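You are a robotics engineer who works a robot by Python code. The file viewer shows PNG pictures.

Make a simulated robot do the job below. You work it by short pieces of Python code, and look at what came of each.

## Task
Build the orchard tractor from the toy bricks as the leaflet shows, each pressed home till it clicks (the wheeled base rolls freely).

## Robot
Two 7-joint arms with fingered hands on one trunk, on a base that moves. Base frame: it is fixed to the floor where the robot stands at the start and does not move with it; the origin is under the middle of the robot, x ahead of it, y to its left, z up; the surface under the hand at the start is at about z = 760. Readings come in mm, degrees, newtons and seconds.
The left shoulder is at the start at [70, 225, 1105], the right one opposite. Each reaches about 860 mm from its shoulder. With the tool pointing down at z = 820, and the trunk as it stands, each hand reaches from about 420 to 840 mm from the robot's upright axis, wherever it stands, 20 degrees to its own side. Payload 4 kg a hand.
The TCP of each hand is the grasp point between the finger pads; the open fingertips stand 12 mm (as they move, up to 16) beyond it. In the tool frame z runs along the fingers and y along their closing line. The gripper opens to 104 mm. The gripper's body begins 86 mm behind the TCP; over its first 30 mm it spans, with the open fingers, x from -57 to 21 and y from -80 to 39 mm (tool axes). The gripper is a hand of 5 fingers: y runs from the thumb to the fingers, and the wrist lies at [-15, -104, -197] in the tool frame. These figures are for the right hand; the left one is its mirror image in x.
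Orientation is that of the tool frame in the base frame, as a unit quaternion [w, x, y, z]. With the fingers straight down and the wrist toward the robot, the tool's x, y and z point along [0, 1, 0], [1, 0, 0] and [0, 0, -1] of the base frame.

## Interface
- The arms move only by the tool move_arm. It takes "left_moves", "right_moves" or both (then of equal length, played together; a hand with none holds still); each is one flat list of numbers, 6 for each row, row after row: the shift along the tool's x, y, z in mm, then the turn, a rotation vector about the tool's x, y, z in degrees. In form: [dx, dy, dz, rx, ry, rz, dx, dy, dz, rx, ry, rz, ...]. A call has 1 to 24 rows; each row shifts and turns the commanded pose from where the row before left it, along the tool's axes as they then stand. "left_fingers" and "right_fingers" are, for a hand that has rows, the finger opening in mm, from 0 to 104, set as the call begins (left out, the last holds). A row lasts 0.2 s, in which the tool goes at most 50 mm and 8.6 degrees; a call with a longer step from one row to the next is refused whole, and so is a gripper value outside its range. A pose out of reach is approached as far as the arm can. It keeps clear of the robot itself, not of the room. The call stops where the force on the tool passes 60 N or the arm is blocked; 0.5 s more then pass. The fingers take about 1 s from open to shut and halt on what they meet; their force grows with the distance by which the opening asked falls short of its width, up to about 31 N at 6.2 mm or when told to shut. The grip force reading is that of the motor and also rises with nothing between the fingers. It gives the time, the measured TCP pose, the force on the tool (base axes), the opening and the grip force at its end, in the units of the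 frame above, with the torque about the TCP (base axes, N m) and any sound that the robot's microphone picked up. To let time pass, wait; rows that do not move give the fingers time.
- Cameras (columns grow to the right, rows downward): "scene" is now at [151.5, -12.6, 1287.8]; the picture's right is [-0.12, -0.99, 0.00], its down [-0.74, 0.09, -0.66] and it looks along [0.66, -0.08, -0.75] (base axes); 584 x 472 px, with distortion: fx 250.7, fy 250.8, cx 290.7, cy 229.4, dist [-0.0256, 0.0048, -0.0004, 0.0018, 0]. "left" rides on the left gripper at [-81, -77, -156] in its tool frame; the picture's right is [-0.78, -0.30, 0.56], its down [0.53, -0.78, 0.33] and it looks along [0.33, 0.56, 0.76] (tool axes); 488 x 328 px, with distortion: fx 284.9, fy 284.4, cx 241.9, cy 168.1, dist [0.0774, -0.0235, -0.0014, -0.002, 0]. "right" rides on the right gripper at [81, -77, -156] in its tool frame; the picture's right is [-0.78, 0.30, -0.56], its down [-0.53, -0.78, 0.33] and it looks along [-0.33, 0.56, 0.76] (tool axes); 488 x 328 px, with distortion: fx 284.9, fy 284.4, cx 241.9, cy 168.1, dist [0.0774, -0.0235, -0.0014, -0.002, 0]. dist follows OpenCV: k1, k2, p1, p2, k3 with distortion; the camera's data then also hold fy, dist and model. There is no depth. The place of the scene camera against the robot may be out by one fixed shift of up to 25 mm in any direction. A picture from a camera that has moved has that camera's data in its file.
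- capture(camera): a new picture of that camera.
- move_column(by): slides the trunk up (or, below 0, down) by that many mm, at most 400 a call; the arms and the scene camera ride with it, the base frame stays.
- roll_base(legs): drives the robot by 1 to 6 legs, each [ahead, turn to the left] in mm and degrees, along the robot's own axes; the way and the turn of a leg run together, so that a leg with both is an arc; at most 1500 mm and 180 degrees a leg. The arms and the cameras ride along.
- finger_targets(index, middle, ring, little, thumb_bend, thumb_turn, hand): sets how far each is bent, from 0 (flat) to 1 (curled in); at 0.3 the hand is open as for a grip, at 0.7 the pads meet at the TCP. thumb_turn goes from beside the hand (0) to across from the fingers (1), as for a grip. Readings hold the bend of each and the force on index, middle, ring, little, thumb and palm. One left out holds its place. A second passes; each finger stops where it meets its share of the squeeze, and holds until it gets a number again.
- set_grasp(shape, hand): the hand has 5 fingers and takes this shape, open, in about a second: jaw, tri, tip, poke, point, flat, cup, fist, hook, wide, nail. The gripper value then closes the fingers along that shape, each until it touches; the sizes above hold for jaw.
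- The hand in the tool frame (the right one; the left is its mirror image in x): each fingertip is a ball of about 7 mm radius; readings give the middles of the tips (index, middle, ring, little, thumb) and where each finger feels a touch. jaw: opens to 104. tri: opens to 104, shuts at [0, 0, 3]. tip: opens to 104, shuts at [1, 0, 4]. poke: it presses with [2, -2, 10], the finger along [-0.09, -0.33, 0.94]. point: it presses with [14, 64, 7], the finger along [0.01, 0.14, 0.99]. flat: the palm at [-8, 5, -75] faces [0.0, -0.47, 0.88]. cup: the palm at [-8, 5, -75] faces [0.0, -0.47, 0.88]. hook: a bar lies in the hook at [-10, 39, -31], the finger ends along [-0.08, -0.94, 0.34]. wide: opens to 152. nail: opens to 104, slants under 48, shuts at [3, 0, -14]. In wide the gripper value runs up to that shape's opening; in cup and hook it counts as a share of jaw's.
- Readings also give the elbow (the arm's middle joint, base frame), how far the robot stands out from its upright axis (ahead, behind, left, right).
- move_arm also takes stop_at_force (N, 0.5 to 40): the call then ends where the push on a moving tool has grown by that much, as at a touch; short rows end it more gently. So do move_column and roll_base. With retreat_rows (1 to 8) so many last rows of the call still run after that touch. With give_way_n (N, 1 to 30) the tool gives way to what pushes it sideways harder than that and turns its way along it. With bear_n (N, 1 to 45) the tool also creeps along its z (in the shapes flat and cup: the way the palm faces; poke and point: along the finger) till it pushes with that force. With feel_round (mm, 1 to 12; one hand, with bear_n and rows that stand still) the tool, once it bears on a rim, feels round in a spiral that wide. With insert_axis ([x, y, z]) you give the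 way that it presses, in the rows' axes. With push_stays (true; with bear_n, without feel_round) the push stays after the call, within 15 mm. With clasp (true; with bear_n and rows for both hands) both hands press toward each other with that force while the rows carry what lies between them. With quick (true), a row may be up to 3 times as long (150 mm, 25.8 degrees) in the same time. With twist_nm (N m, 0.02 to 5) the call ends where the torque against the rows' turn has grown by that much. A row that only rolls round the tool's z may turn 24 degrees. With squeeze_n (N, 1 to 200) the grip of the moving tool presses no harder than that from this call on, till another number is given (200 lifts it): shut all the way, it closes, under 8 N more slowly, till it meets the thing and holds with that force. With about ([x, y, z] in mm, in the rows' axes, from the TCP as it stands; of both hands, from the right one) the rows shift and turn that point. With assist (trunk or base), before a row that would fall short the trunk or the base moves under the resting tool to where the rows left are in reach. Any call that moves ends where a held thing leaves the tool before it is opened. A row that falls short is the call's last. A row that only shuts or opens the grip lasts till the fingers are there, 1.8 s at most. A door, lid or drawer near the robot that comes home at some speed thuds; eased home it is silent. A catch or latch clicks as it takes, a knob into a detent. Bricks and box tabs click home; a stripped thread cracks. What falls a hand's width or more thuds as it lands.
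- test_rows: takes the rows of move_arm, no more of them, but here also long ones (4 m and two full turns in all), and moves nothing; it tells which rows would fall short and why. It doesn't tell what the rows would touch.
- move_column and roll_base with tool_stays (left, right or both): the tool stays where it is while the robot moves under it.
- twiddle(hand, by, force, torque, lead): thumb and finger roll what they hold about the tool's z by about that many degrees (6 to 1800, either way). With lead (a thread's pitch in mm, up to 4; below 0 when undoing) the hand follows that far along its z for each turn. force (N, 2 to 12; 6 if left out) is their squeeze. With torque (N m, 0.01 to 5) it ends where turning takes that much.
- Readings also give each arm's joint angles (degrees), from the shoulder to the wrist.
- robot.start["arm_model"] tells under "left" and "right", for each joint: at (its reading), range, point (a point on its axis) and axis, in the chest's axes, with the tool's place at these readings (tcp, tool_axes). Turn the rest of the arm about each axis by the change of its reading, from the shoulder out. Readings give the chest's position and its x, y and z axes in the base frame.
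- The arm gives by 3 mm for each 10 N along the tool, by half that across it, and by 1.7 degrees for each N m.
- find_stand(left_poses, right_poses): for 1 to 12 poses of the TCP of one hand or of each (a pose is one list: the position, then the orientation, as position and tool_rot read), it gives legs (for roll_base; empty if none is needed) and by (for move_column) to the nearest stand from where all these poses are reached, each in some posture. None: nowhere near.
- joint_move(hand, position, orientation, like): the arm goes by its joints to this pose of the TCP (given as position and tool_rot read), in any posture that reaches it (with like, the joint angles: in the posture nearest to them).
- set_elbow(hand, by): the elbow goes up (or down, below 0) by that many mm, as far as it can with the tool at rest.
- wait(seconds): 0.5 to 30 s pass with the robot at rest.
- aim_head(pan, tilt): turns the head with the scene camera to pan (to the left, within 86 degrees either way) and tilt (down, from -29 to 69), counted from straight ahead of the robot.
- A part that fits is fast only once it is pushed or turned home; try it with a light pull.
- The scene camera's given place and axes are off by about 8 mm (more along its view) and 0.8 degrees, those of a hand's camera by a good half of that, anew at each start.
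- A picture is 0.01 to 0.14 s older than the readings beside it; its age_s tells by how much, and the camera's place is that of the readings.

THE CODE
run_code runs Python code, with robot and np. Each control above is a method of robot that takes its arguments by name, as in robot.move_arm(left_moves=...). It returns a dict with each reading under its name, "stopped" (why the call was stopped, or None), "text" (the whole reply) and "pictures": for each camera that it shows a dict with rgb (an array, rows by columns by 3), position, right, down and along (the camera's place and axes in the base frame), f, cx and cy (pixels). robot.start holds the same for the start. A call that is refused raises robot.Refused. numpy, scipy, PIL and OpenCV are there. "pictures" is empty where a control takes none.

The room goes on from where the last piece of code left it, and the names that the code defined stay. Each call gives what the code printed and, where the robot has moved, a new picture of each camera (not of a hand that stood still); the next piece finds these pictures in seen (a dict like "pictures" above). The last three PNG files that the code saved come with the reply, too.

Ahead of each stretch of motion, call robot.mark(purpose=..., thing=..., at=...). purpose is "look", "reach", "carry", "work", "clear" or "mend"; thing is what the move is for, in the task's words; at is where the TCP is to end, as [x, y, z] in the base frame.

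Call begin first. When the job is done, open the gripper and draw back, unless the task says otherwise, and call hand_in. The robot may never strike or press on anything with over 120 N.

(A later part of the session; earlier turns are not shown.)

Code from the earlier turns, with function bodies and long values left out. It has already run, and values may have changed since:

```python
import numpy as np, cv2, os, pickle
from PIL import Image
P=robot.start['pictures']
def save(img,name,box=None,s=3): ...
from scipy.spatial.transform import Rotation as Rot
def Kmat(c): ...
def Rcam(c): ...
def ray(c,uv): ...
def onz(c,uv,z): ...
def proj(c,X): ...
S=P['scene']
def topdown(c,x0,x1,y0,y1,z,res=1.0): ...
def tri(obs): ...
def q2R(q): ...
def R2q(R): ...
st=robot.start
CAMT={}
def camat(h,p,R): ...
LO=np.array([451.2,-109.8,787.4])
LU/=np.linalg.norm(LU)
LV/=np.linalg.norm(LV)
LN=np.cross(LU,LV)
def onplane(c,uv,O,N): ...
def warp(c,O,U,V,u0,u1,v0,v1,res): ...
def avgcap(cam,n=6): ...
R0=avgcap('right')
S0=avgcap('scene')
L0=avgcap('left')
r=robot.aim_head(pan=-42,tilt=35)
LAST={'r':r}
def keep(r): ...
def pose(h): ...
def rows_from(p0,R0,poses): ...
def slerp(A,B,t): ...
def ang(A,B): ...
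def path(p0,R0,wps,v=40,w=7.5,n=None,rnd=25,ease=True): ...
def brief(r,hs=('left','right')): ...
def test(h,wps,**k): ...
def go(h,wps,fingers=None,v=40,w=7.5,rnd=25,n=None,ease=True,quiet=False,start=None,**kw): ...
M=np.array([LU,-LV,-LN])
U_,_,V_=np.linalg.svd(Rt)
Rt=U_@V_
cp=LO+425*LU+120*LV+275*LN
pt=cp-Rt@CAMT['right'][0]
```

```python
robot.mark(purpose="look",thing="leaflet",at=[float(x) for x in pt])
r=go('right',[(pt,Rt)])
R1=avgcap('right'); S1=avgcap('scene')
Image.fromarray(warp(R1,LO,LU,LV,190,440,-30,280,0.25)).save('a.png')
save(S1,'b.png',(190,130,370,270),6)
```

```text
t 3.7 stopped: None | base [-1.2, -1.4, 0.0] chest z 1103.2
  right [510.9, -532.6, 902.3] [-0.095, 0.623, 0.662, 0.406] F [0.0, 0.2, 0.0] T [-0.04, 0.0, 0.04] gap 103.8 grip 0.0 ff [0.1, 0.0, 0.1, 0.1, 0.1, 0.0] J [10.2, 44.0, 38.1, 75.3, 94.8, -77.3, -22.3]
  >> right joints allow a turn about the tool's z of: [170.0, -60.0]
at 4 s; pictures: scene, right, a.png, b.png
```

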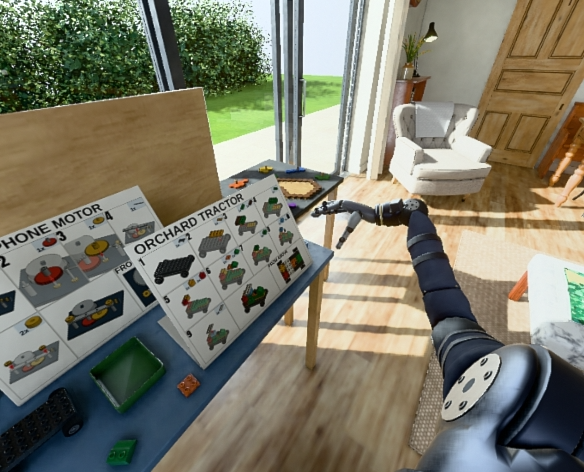

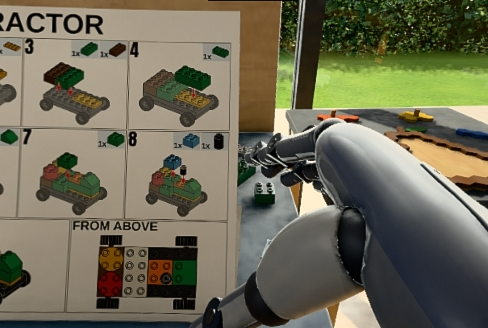

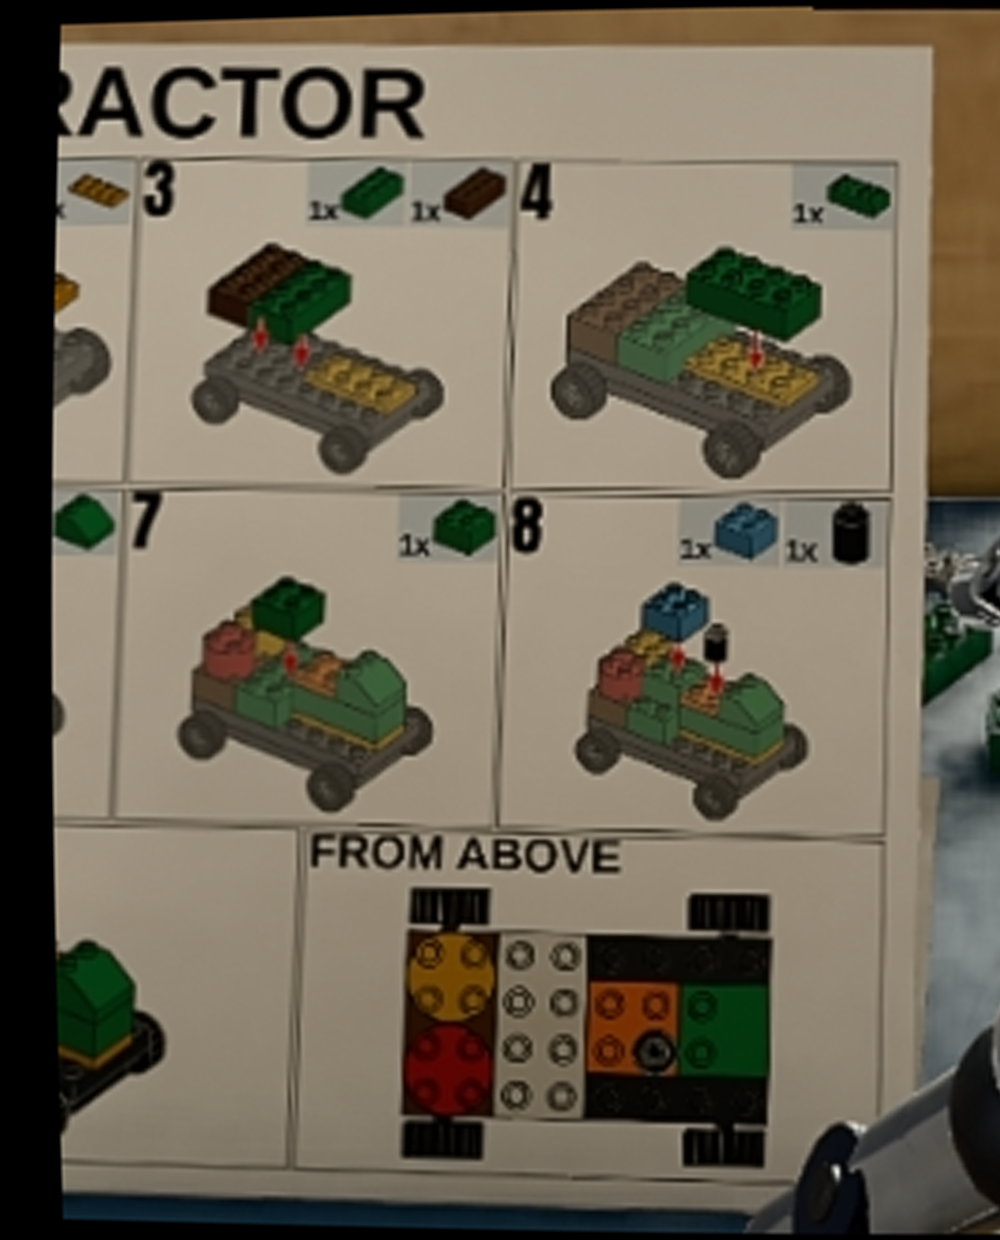

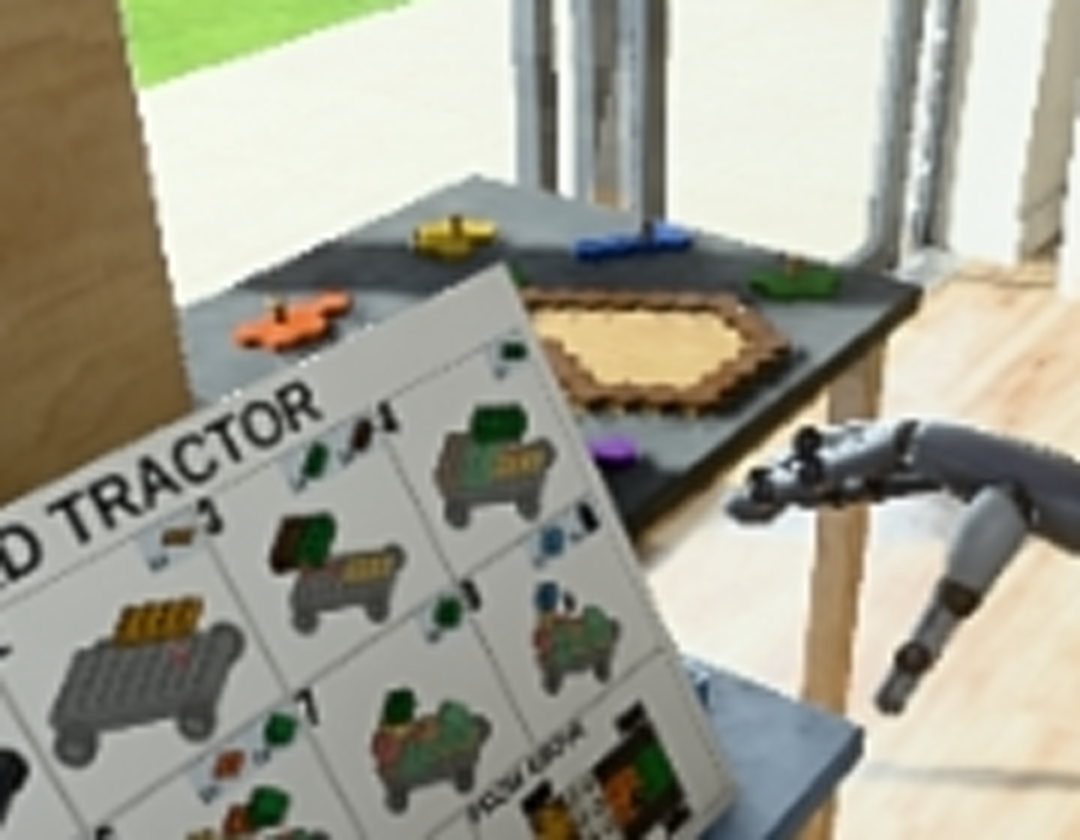

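```python
save(R1,'a.png',(200,100,360,260),7)
save(R1,'b.png',(20,30,240,320),4)
print(onz(R1,[(264,200),(245,176),(245,152),(278,134),(240,133),(298,205),(238,318)],760))
for nm,c,rr in (('S0',S0,st),('S1',S1,LAST['r'])):
    for h in ('left','right'):
        p=np.array(rr[h+'_position']);R=q2R(rr[h+'_tool_rot'])
        X=p+np.array(rr[h+'_fingertips'])@R.T
        print(nm,h,proj(c,X).tolist())
```

```text
[[ 743.  -516.4  760. ]
 [ 812.1 -470.3  760. ]
 [ 914.5 -448.2  760. ]
 [1035.6 -506.4  760. ]
 [1022.  -412.3  760. ]
 [ 741.1 -570.2  760. ]
 [ 539.2 -522.1  760. ]]
S0 left [[198.69075739861415, 140.1844688457131], [190.58943241586414, 140.89239977051818], [181.5516340685396, 139.26839721970634], [171.20124506701995, 131.77780296217023], [186.801729638462, 173.09867033630468]]
S0 right [[386.2895188458941, 172.4066118516569], [394.29017601562083, 172.16648291054514], [403.6557358100866, 169.96505347360159], [415.9311935689483, 160.7798744687219], [417.81252508692205, 215.62406475699729]]
S1 left [[-27.2420988536482, 288.5357882734693], [-42.60692033417678, 294.271002843162], [-61.83505100193116, 297.95930315017677], [-88.8459924068029, 295.69225250811], [-46.74850030697746, 344.58419749144775]]
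S1 right [[308.94730026164837, 215.2175548825061], [310.5002994395189, 216.41817596875677], [313.4244930549069, 216.77302925729944], [320.42308877339536, 214.02118834432733], [333.42804696495364, 247.27019656020505]]
at 4 s; pictures: a.png, b.png
```

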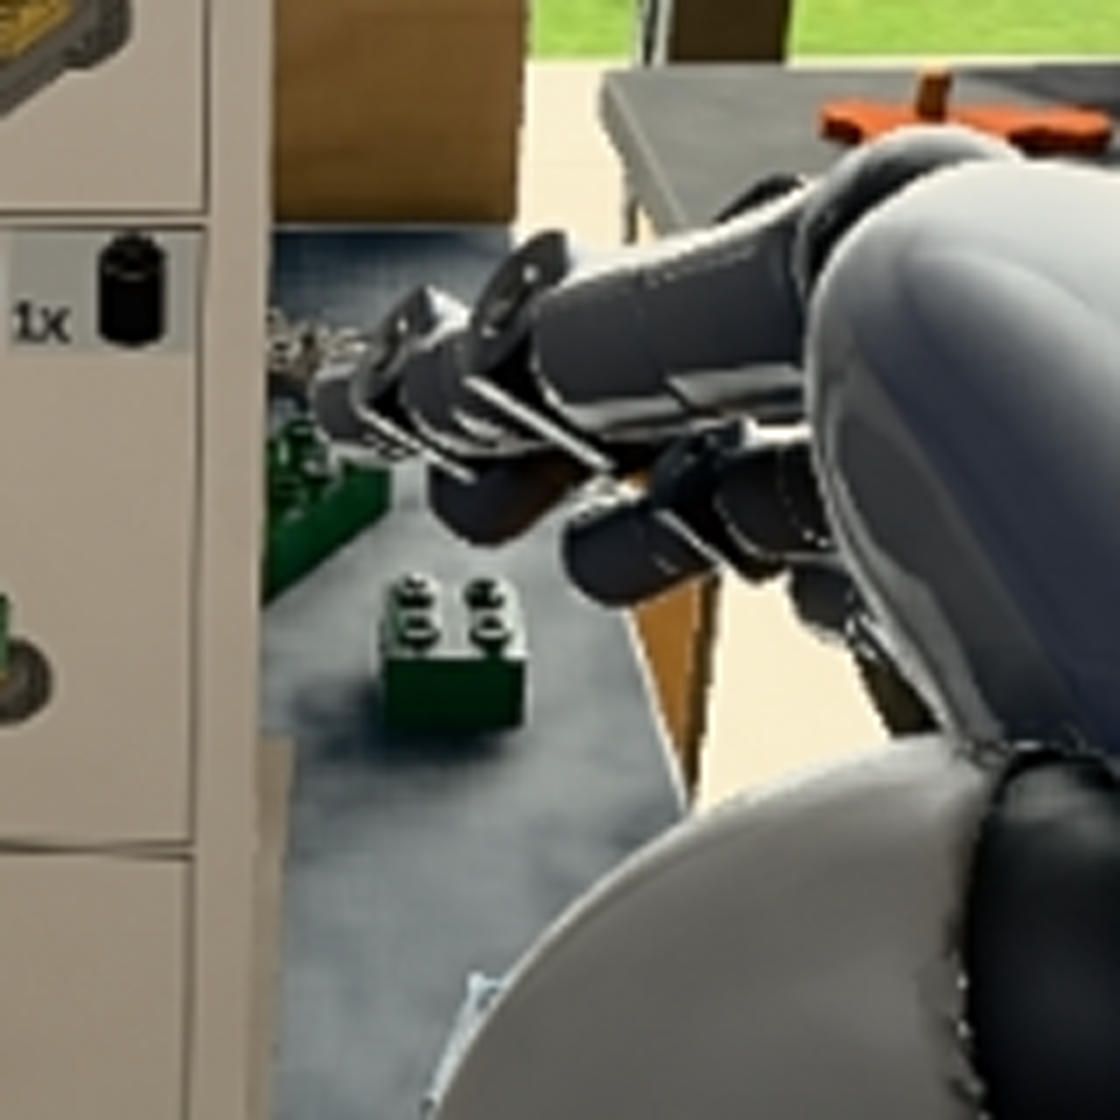

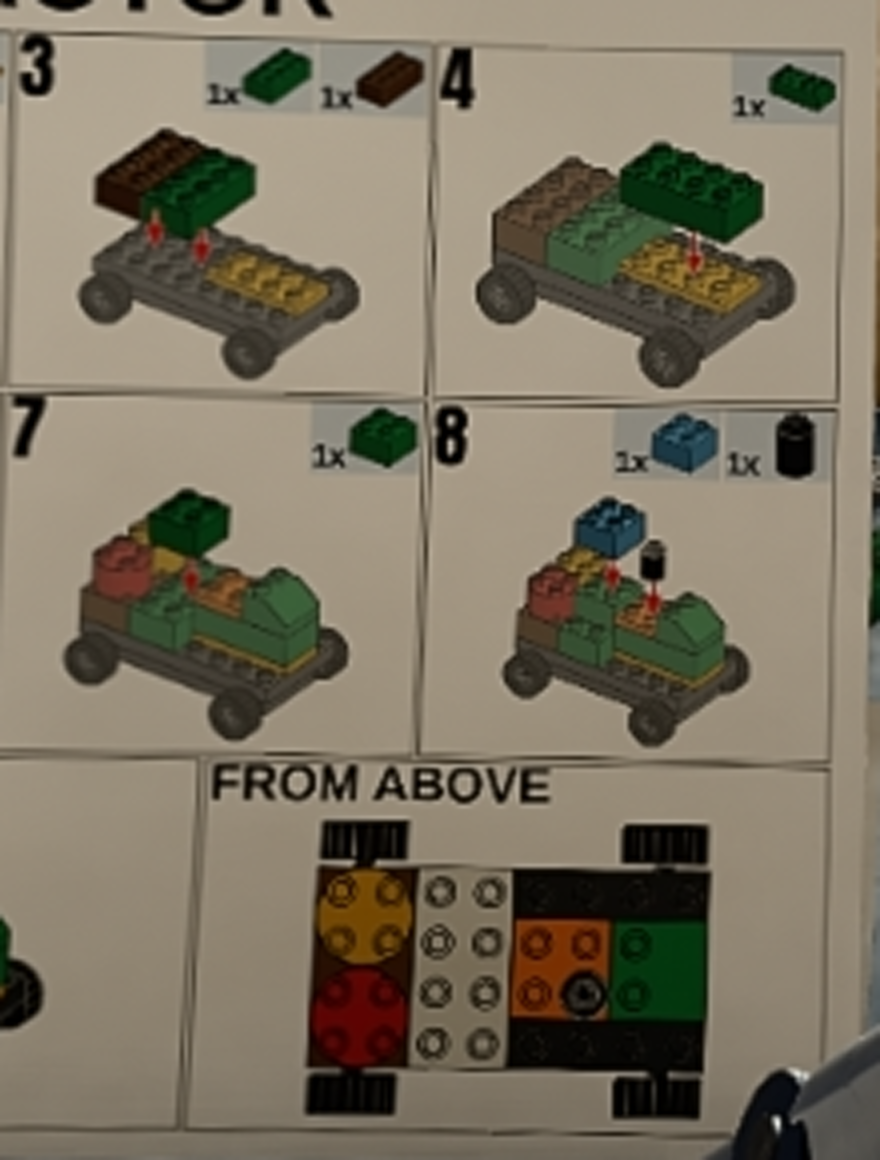

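```python
from scipy.optimize import least_squares
AM=robot.start['arm_model']
def fk(h,q):
    m=AM[h]; R=np.eye(3); t=np.zeros(3); pts=[]
    for i in range(7):
        p=np.array(m['point'][i]); a=np.array(m['axis'][i]); a=a/np.linalg.norm(a)
        pts.append(R@p+t)
        Ri=Rot.from_rotvec(a*np.radians(q[i]-m['at'][i])).as_matrix()
        t=R@(p-Ri@p)+t; R=R@Ri
    return R@np.array(m['tcp'])+t, R@np.array(m['tool_axes']).T, np.array(pts)
r=LAST['r']
p,R,pts=fk('right',r['right_joint angles']); C=np.array(r['chest position'])
print(p+C,r['right_position'],ang(R,pose('right')[1]),pts[3]+C,r['right_elbow'])
print([np.linalg.norm(pts[i+1]-pts[i]) for i in range(6)],np.linalg.norm(pts[3]-pts[1]),np.linalg.norm(pts[5]-pts[3]))
def over(c,pts,box,s,name,extra=None):
    x0,y0,x1,y1=box; im=cv2.resize(np.asarray(c['rgb'])[y0:y1,x0:x1],None,fx=s,fy=s,interpolation=cv2.INTER_CUBIC)
    for u,v in pts: cv2.circle(im,(int((u-x0+.5)*s),int((v-y0+.5)*s)),2,(255,0,0),-1)
    if name: Image.fromarray(im).save(name)
    return im
def tips(rr,h):
    return np.array(rr[h+'_position'])+np.array(rr[h+'_fingertips'])@q2R(rr[h+'_tool_rot']).T
a=over(S0,proj(S0,tips(st,'left')),(160,120,220,190),10,None)
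b=over(S0,proj(S0,tips(st,'right')),(375,155,435,225),10,None)
c=over(S1,proj(S1,tips(r,'right')),(295,190,355,260),10,None)
Image.fromarray(np.hstack([a,b,c])).save('a.png')
a=over(R1,proj(R1,tips(r,'right')),(170,120,330,328),4,None)
b=over(L0,proj(L0,tips(st,'left')),(150,120,310,328),4,None)
Image.fromarray(np.hstack([a,b])).save('b.png')
```

```text
[ 509.4 -531.3  901.4] [510.9, -532.6, 902.3] 0.18099196351079155 [ 125.3 -462.4  880.9] [128.0, -465.1, 880.0]
[np.float64(69.99999999999999), np.float64(98.97974540278433), np.float64(231.94303179875854), np.float64(101.22692329612714), np.float64(210.80429312516384), np.float64(55.06005811838561)] 330.6651583176269 310.69682784599905
at 4 s; pictures: a.png, b.png
```

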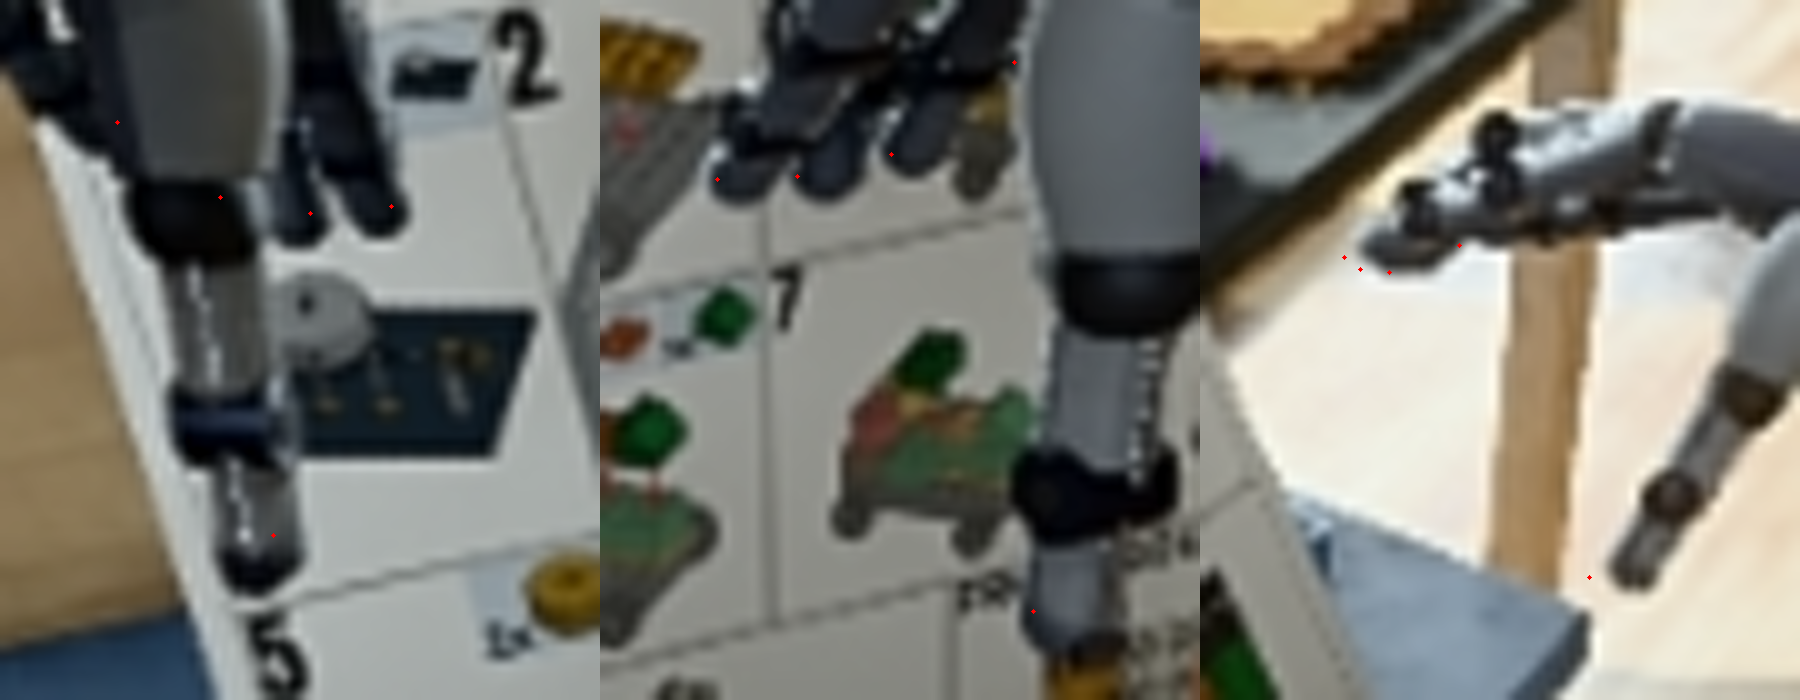

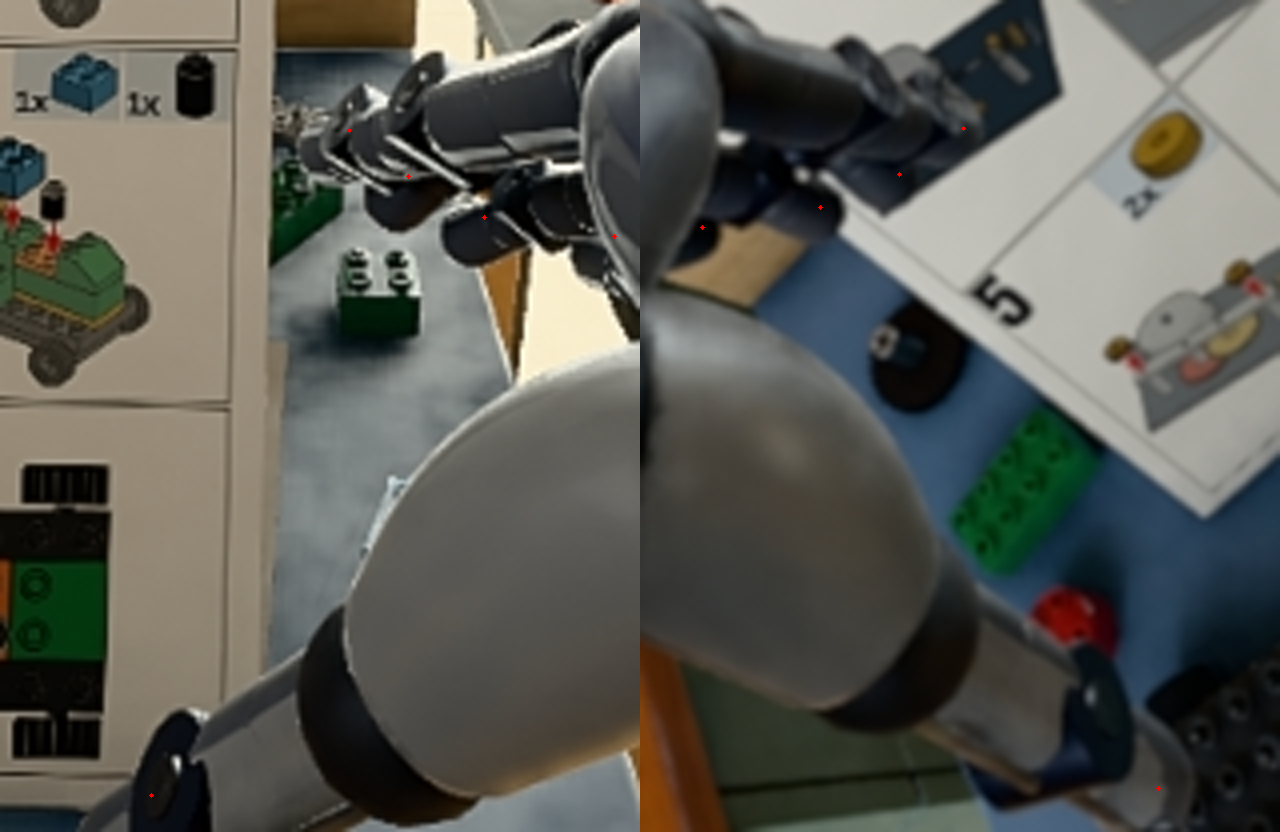

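```python
def gray(im): return cv2.cvtColor(im,cv2.COLOR_RGB2GRAY).astype(np.float32)
def matchplane(cA,cB,O,U,V,uvs,half=16,srch=30,res=0.5,blurA=0,blurB=0,thr=0.8):
    out=[]
    for (u,v) in uvs:
        A=gray(warp(cA,O,U,V,u-half,u+half,v-half,v+half,res)); B=gray(warp(cB,O,U,V,u-half-srch,u+half+srch,v-half-srch,v+half+srch,res))
        if A.min()==0 and (A==0).mean()>0.02: continue
        if blurA: A=cv2.GaussianBlur(A,(0,0),blurA/res)
        if blurB: B=cv2.GaussianBlur(B,(0,0),blurB/res)
        m=cv2.matchTemplate(B,A,cv2.TM_CCOEFF_NORMED); _,mx,_,(x,y)=cv2.minMaxLoc(m)
        if mx<thr or x in(0,m.shape[1]-1) or y in (0,m.shape[0]-1): continue
        dx=(m[y,x-1]-m[y,x+1])/(2*(m[y,x-1]-2*mx+m[y,x+1])); dy=(m[y-1,x]-m[y+1,x])/(2*(m[y-1,x]-2*mx+m[y+1,x]))
        du=(x+dx)*res-srch; dv=-((y+dy)*res-srch)
        out.append(((u,v),proj(cA,O+u*U+v*V)[0],proj(cB,O+(u+du)*U+(v+dv)*V)[0],mx,(du,dv)))
    return out
# features in R0 (from warp picture: u=-10+x/4, v=300-y/4)
f0=[(270,345),(420,210),(630,370),(310,545),(420,545),(210,650),(280,770),(600,660),(700,770),(250,1040),(400,885),(740,1040),(100,860),(105,530),(490,215),(485,545),(700,130),(450,125),(980,760),(680,560)]
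f0=[(-10+x/4,300-y/4) for x,y in f0]
f1=[(160,190),(370,195),(470,195),(300,300),(330,420),(540,190),(700,350),(850,195),(140,515),(300,690),(460,525),(530,520),(690,700),(790,530),(470,860),(450,1050),(700,1050),(300,100)]
f1=[(190+x/4,280-y/4) for x,y in f1]
MM={}
for nm,(a,b,f) in {'R0S0':(R0,S0,f0),'R0S1':(R0,S1,f0),'R1S1':(R1,S1,f1),'R1S0':(R1,S0,f1),'R1R0':(R1,R0,f1)}.items():
    m=matchplane(a,b,LO,LU,LV,f,half=20,blurA=1.3 if 'S' in nm else 0); MM[nm]=m
    print(nm,[(tuple(np.round(k[0]).astype(int).tolist()),round(k[3],2),tuple(np.round(k[4],1).tolist())) for k in m])
GO=np.array([640,195,765.]); GU=np.array([0.23,-0.973,0]); GU/=np.linalg.norm(GU); GV=np.array([0.973*0.478,0.23*0.478,0.878]);GV/=np.linalg.norm(GV)
a=warp(L0,GO,GU,GV,-20,440,-20,320,0.7);b=warp(S0,GO,GU,GV,-20,440,-20,320,0.7)
Image.fromarray(np.hstack([a,b])).save('a.png')
```

```text
R0S0 [((58, 214), 0.99, (-4.199999809265137, 1.7999999523162842)), ((148, 208), 0.98, (0.0, 3.299999952316284)), ((68, 164), 0.97, (-2.200000047683716, 1.0)), ((95, 164), 0.98, (-1.0, 1.600000023841858)), ((42, 138), 0.99, (-2.4000000953674316, 0.10000000149011612)), ((60, 108), 0.99, (-0.8999999761581421, 0.0)), ((140, 135), 0.99, (1.2999999523162842, 2.4000000953674316)), ((165, 108), 0.99, (2.4000000953674316, 2.5999999046325684)), ((52, 40), 0.99, (0.30000001192092896, -0.10000000149011612)), ((90, 79), 0.98, (0.800000011920929, 0.6000000238418579)), ((175, 40), 0.98, (3.299999952316284, 3.4000000953674316)), ((16, 168), 0.92, (-5.300000190734863, -0.20000000298023224)), ((111, 164), 0.99, (-0.5, 1.7000000476837158)), ((235, 110), 0.99, (4.0, 4.5)), ((160, 160), 0.86, (1.600000023841858, 2.9000000953674316))]
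R0S1 [((58, 214), 0.98, (1.7999999523162842, -3.5)), ((148, 208), 0.97, (6.0, -1.7999999523162842)), ((68, 164), 0.97, (3.299999952316284, -4.699999809265137)), ((95, 164), 0.98, (5.0, -4.099999904632568)), ((42, 138), 0.99, (2.9000000953674316, -6.0)), ((60, 108), 0.99, (4.800000190734863, -6.599999904632568)), ((140, 135), 0.99, (7.300000190734863, -3.5)), ((165, 108), 0.99, (8.800000190734863, -3.799999952316284)), ((52, 40), 0.99, (5.599999904632568, -7.699999809265137)), ((90, 79), 0.98, (6.599999904632568, -6.400000095367432)), ((175, 40), 0.98, (9.600000381469727, -4.099999904632568)), ((16, 168), 0.92, (0.20000000298023224, -6.099999904632568)), ((111, 164), 0.99, (5.400000095367432, -3.9000000953674316)), ((235, 110), 0.99, (10.899999618530273, -1.7999999523162842)), ((160, 160), 0.84, (7.800000190734863, -2.799999952316284))]
R1S1 [((282, 231), 0.94, (-9.399999618530273, 11.800000190734863)), ((308, 231), 0.97, (-7.199999809265137, 11.600000381469727)), ((265, 205), 0.99, (-9.0, 10.699999809265137)), ((272, 175), 0.99, (-6.300000190734863, 8.800000190734863)), ((325, 232), 0.98, (-5.900000095367432, 11.800000190734863)), ((365, 192), 0.97, (-2.0, 9.399999618530273)), ((402, 231), 0.98, (0.4000000059604645, 11.0)), ((225, 151), 0.98, (-9.199999809265137, 8.199999809265137)), ((265, 108), 0.98, (-4.800000190734863, 6.699999809265137)), ((305, 149), 0.98, (-3.200000047683716, 7.800000190734863)), ((322, 150), 0.99, (-2.5, 7.699999809265137)), ((362, 105), 0.96, (2.4000000953674316, 6.099999904632568)), ((388, 148), 0.97, (2.4000000953674316, 7.300000190734863)), ((308, 65), 0.97, (0.5, 4.5)), ((302, 18), 0.97, (2.4000000953674316, 3.200000047683716)), ((365, 18), 0.95, (6.699999809265137, 3.299999952316284))]
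R1S0 [((225, 151), 0.94, (-15.699999809265137, 13.5)), ((265, 108), 0.98, (-11.5, 12.899999618530273)), ((362, 105), 0.98, (-5.300000190734863, 12.399999618530273)), ((388, 148), 0.97, (-5.199999809265137, 13.100000381469727)), ((302, 18), 0.98, (-4.900000095367432, 11.0)), ((365, 18), 0.96, (-0.8999999761581421, 11.300000190734863))]
R1R0 [((265, 108), 0.96, (-15.899999618530273, 8.100000381469727)), ((302, 18), 0.9, (-10.399999618530273, 4.0))]
at 4 s; pictures: a.png
```

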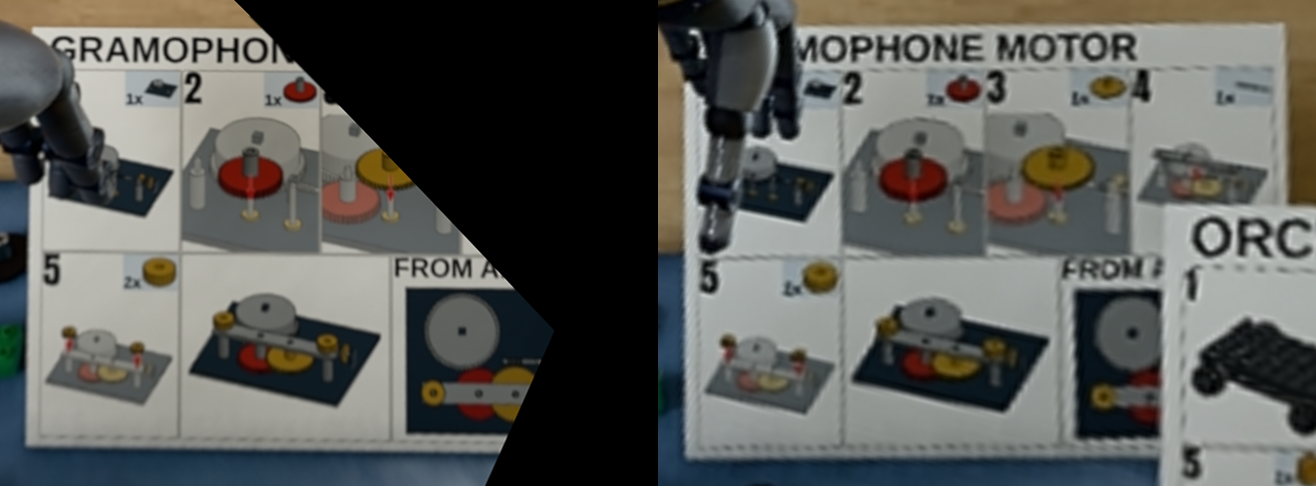

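```python
fg=[(-20+x*0.7,320-y*0.7) for x,y in [(60,270),(150,275),(100,360),(230,320),(330,350),(250,180),(300,95),(195,90),(410,275),(440,385),(350,200),(200,45),(140,200),(270,320)]]
MM['L0S0']=matchplane(L0,S0,GO,GU,GV,fg,half=20,blurA=1.2); MM['L0S1']=matchplane(L0,S1,GO,GU,GV,fg,half=20,blurA=1.2)
for nm in('L0S0','L0S1'): print(nm,[(round(k[3],2),tuple(np.round(k[4]).tolist())) for k in MM[nm]])
CAL={'scene':np.zeros(6),'left':np.zeros(6),'right':np.zeros(6),'shift':np.zeros(3)}
def fix(c,name,cal=None):
    cal=CAL if cal is None else cal
    d=dict(c); M=Rcam(c); U_,_,V_=np.linalg.svd(M); M=U_@V_; x=cal[name]
    d['position']=np.array(c['position'],float)+M.T@x[:3]+(cal['shift'] if name=='scene' else 0)
    M2=Rot.from_rotvec(np.radians(x[3:])).as_matrix().T@M
    d['right'],d['down'],d['along']=M2; return d
IM={'R0':(R0,'right'),'R1':(R1,'right'),'S0':(S0,'scene'),'S1':(S1,'scene'),'L0':(L0,'left')}
r1=LAST['r']
tipobs=[('S0',tips(st,'left')[[0,1,4]],[(197.7,140.5),(189.5,141.5),(185.3,175)]),
('S0',tips(st,'right')[[0,1,2,4]],[(388.7,172.3),(397,171.7),(406,169.5),(422,215.3)]),
('S1',tips(r1,'right')[[0,4]],[(313,214.3),(337.9,246.3)]),
('R1',tips(r1,'right')[[0,1,2]],[(250,158.3),(267,170.7),(287,180)]),
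('L0',tips(st,'left')[[1,2]],[(212,165.7),(193.3,172)])]
def unpack(x): return {'scene':x[:6],'left':x[6:12],'right':x[12:18],'shift':x[18:21]}
def res(x):
    cal=unpack(x); C={k:fix(c,n,cal) for k,(c,n) in IM.items()}; out=[]
    for nm,m in MM.items():
        m=[k for k in m if k[3]>0.93]
        if not m: continue
        if nm[0]=='R': O,N,y=LO,LN,x[21:24]; U,V=LU,LV
        else: O,N,y=GO,np.cross(GU,GV),x[24:27]; U,V=GU,GV
        N2=N+U*y[1]/100+V*y[2]/100; O2=O+N*y[0]
        X=onplane(C[nm[:2]],[k[1] for k in m],O2,N2)
        out+=list(((proj(C[nm[2:]],X)-np.array([k[2] for k in m]))/0.3).ravel())
    for k,X,uv in tipobs: out+=list(((proj(C[k],X)-np.array(uv))/1.0).ravel())
    out+=list(x[:6]/[5,5,7,.5,.5,.5])+list(x[6:12]/[3,3,4,.3,.3,.3])+list(x[12:18]/[3,3,4,.3,.3,.3])+list(x[18:21]/10)
    return np.array(out)
s=least_squares(res,np.zeros(27),loss='soft_l1'); print(s.cost,len(s.fun)); 
np.set_printoptions(precision=2)
CAL=unpack(s.x); print(CAL,s.x[21:]); sd=np.sqrt(np.diag(np.linalg.inv(s.jac.T@s.jac))); print(sd)
np.set_printoptions(precision=1)
S0c=fix(S0,'scene');S1c=fix(S1,'scene');L0c=fix(L0,'left');R0c=fix(R0,'right');R1c=fix(R1,'right')
y=s.x[21:24];LN2=LN+LU*y[1]/100+LV*y[2]/100;LO2=LO+LN*y[0]
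print('leaf',onplane(R0c,[(16,209.5)],LO2,LN2),onplane(S0c,[(317,273.5),(298,143),(459,233)],LO2,LN2),onplane(R1c,[(240,11),(238,316)],LO2,LN2))
print(tri([(S0c,(196.3,231.2)),(L0c,(291.5,248.5))]))
```

```text
L0S0 [(0.88, (-0.0, -6.0)), (0.98, (2.0, -4.0)), (0.97, (1.0, -6.0)), (0.99, (4.0, -4.0)), (0.98, (6.0, -3.0)), (0.97, (3.0, -1.0)), (0.98, (1.0, -0.0)), (0.97, (7.0, -1.0)), (0.99, (9.0, -2.0)), (0.97, (6.0, -1.0)), (0.95, (1.0, 1.0)), (0.99, (1.0, -3.0)), (0.98, (5.0, -3.0))]
L0S1 [(0.96, (3.0, -11.0)), (0.96, (3.0, -13.0)), (0.99, (6.0, -11.0)), (0.97, (9.0, -10.0)), (0.96, (5.0, -8.0)), (0.97, (10.0, -8.0)), (0.97, (8.0, -7.0)), (0.94, (3.0, -10.0)), (0.97, (7.0, -10.0))]
17.483435750948097 189
{'scene': array([-3.18,  2.48, -1.76, -0.47, -0.19,  0.41]), 'left': array([ 1.49, -1.11, -4.71,  0.05,  0.11, -0.08]), 'right': array([ 2.14, -3.37,  6.47,  0.45,  0.51, -0.02]), 'shift': array([11.54, -4.44, -0.15])} [-24.29  -3.31   2.58  -4.65  -1.5    3.03]
[2.22 3.87 3.43 0.1  0.12 0.11 1.3  1.39 2.2  0.27 0.23 0.16 0.93 1.   1.19 0.21 0.17 0.11 1.32 2.59 5.15 1.26 0.34 0.33 4.94 1.01 1.17]
leaf [[ 466.5 -109.8  765. ]] [[ 466.7 -111.9  764.7]
 [ 614.3  -83.4 1024.6]
 [ 540.7 -521.7  764.8]] [[ 689.  -495.5 1025.4]
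 [ 544.9 -525.7  770.8]]
(array([645.3, 195.9, 761.7]), [array([-0.3, -0. ]), array([ 0.5, -0.2])])
at 4 s; pictures: none, as the robot has not moved
```

```python
def grid(im,x0,x1,y0,y1,res,step=50):
    im=im.copy()
    for x in range(int(np.ceil(x0/step))*step,int(x1)+1,step):
        v=int((x1-x)/res); cv2.line(im,(0,v),(12,v),(255,255,0),1); cv2.putText(im,str(x),(14,v+4),0,0.45,(255,255,0),1)
    for y in range(int(np.ceil(y0/step))*step,int(y1)+1,step):
        u=int((y1-y)/res); cv2.line(im,(u,0),(u,12),(255,255,0),1); cv2.putText(im,str(y),(u-14,26),0,0.45,(255,255,0),1)
    for x in range(int(np.ceil(x0/step))*step,int(x1)+1,step):
        for y in range(int(np.ceil(y0/step))*step,int(y1)+1,step):
            cv2.circle(im,(int((y1-y)/res),int((x1-x)/res)),1,(255,255,255),-1)
    return im
def td(c,x0,x1,y0,y1,z,res,name=None,step=50):
    im=grid(topdown(c,x0,x1,y0,y1,z,res),x0,x1,y0,y1,res,step)
    if name: Image.fromarray(im).save(name)
    return im
td(S0c,320,800,-130,380,770,0.45,'a.png')
for k,uv in {'FL':(139,355),'FR':(490,233),'BL':(144,188),'foot':(292,219)}.items(): print(k,onz(S0c,[uv],762)[0])
print('legs floor S0',onz(S0c,[(231,393),(392,328),(387,281)],0),'S1',onz(S1c,[(312,367),(288,324),(326,281)],0))
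print('robot base edge',onz(S0c,[(298,406),(216,470),(378,470)],250))
print('far',onz(R1c,[(264.5,203),(245,178),(245,154),(275,133),(298,213)],762))
print('2nd table', tri([(S1c,(190+240/6,130+335/6)),(R1c,(200+835/7,100+115/7))]),onz(S1c,[(343,178),(270,159.5),(296,217)],760))
save(S0,'b.png',(130,230,520,472),3)
```

```text
FL [330.4 270.2 762. ]
FR [ 531.3 -610.   762. ]
BL [861.6 393.1 762. ]
foot [655.9 -75.9 762. ]
legs floor S0 [[ 367.6  234.6    0. ]
 [ 550.2 -571.9    0. ]
 [ 812.6 -646.9    0. ]] S1 [[  549.1  -571.1     0. ]
 [  818.2  -645.9     0. ]
 [  894.  -1068.      0. ]]
robot base edge [[ 260.7  -43.   250. ]
 [ 129.8  227.7  250. ]
 [  69.8 -258.7  250. ]]
far [[ 746.5 -522.3  762. ]
 [ 818.  -475.9  762. ]
 [ 920.2 -454.8  762. ]
 [1060.7 -503.8  762. ]
 [ 731.6 -575.2  762. ]]
2nd table (array([1202.6, -614.5,  767.9]), [array([ 0. , -0.2]), array([-0.2,  0.3])]) [[  887.7 -1111.9   760. ]
 [ 1374.1 -1001.9   760. ]
 [  776.7  -667.5   760. ]]
at 4 s; pictures: a.png, b.png
```

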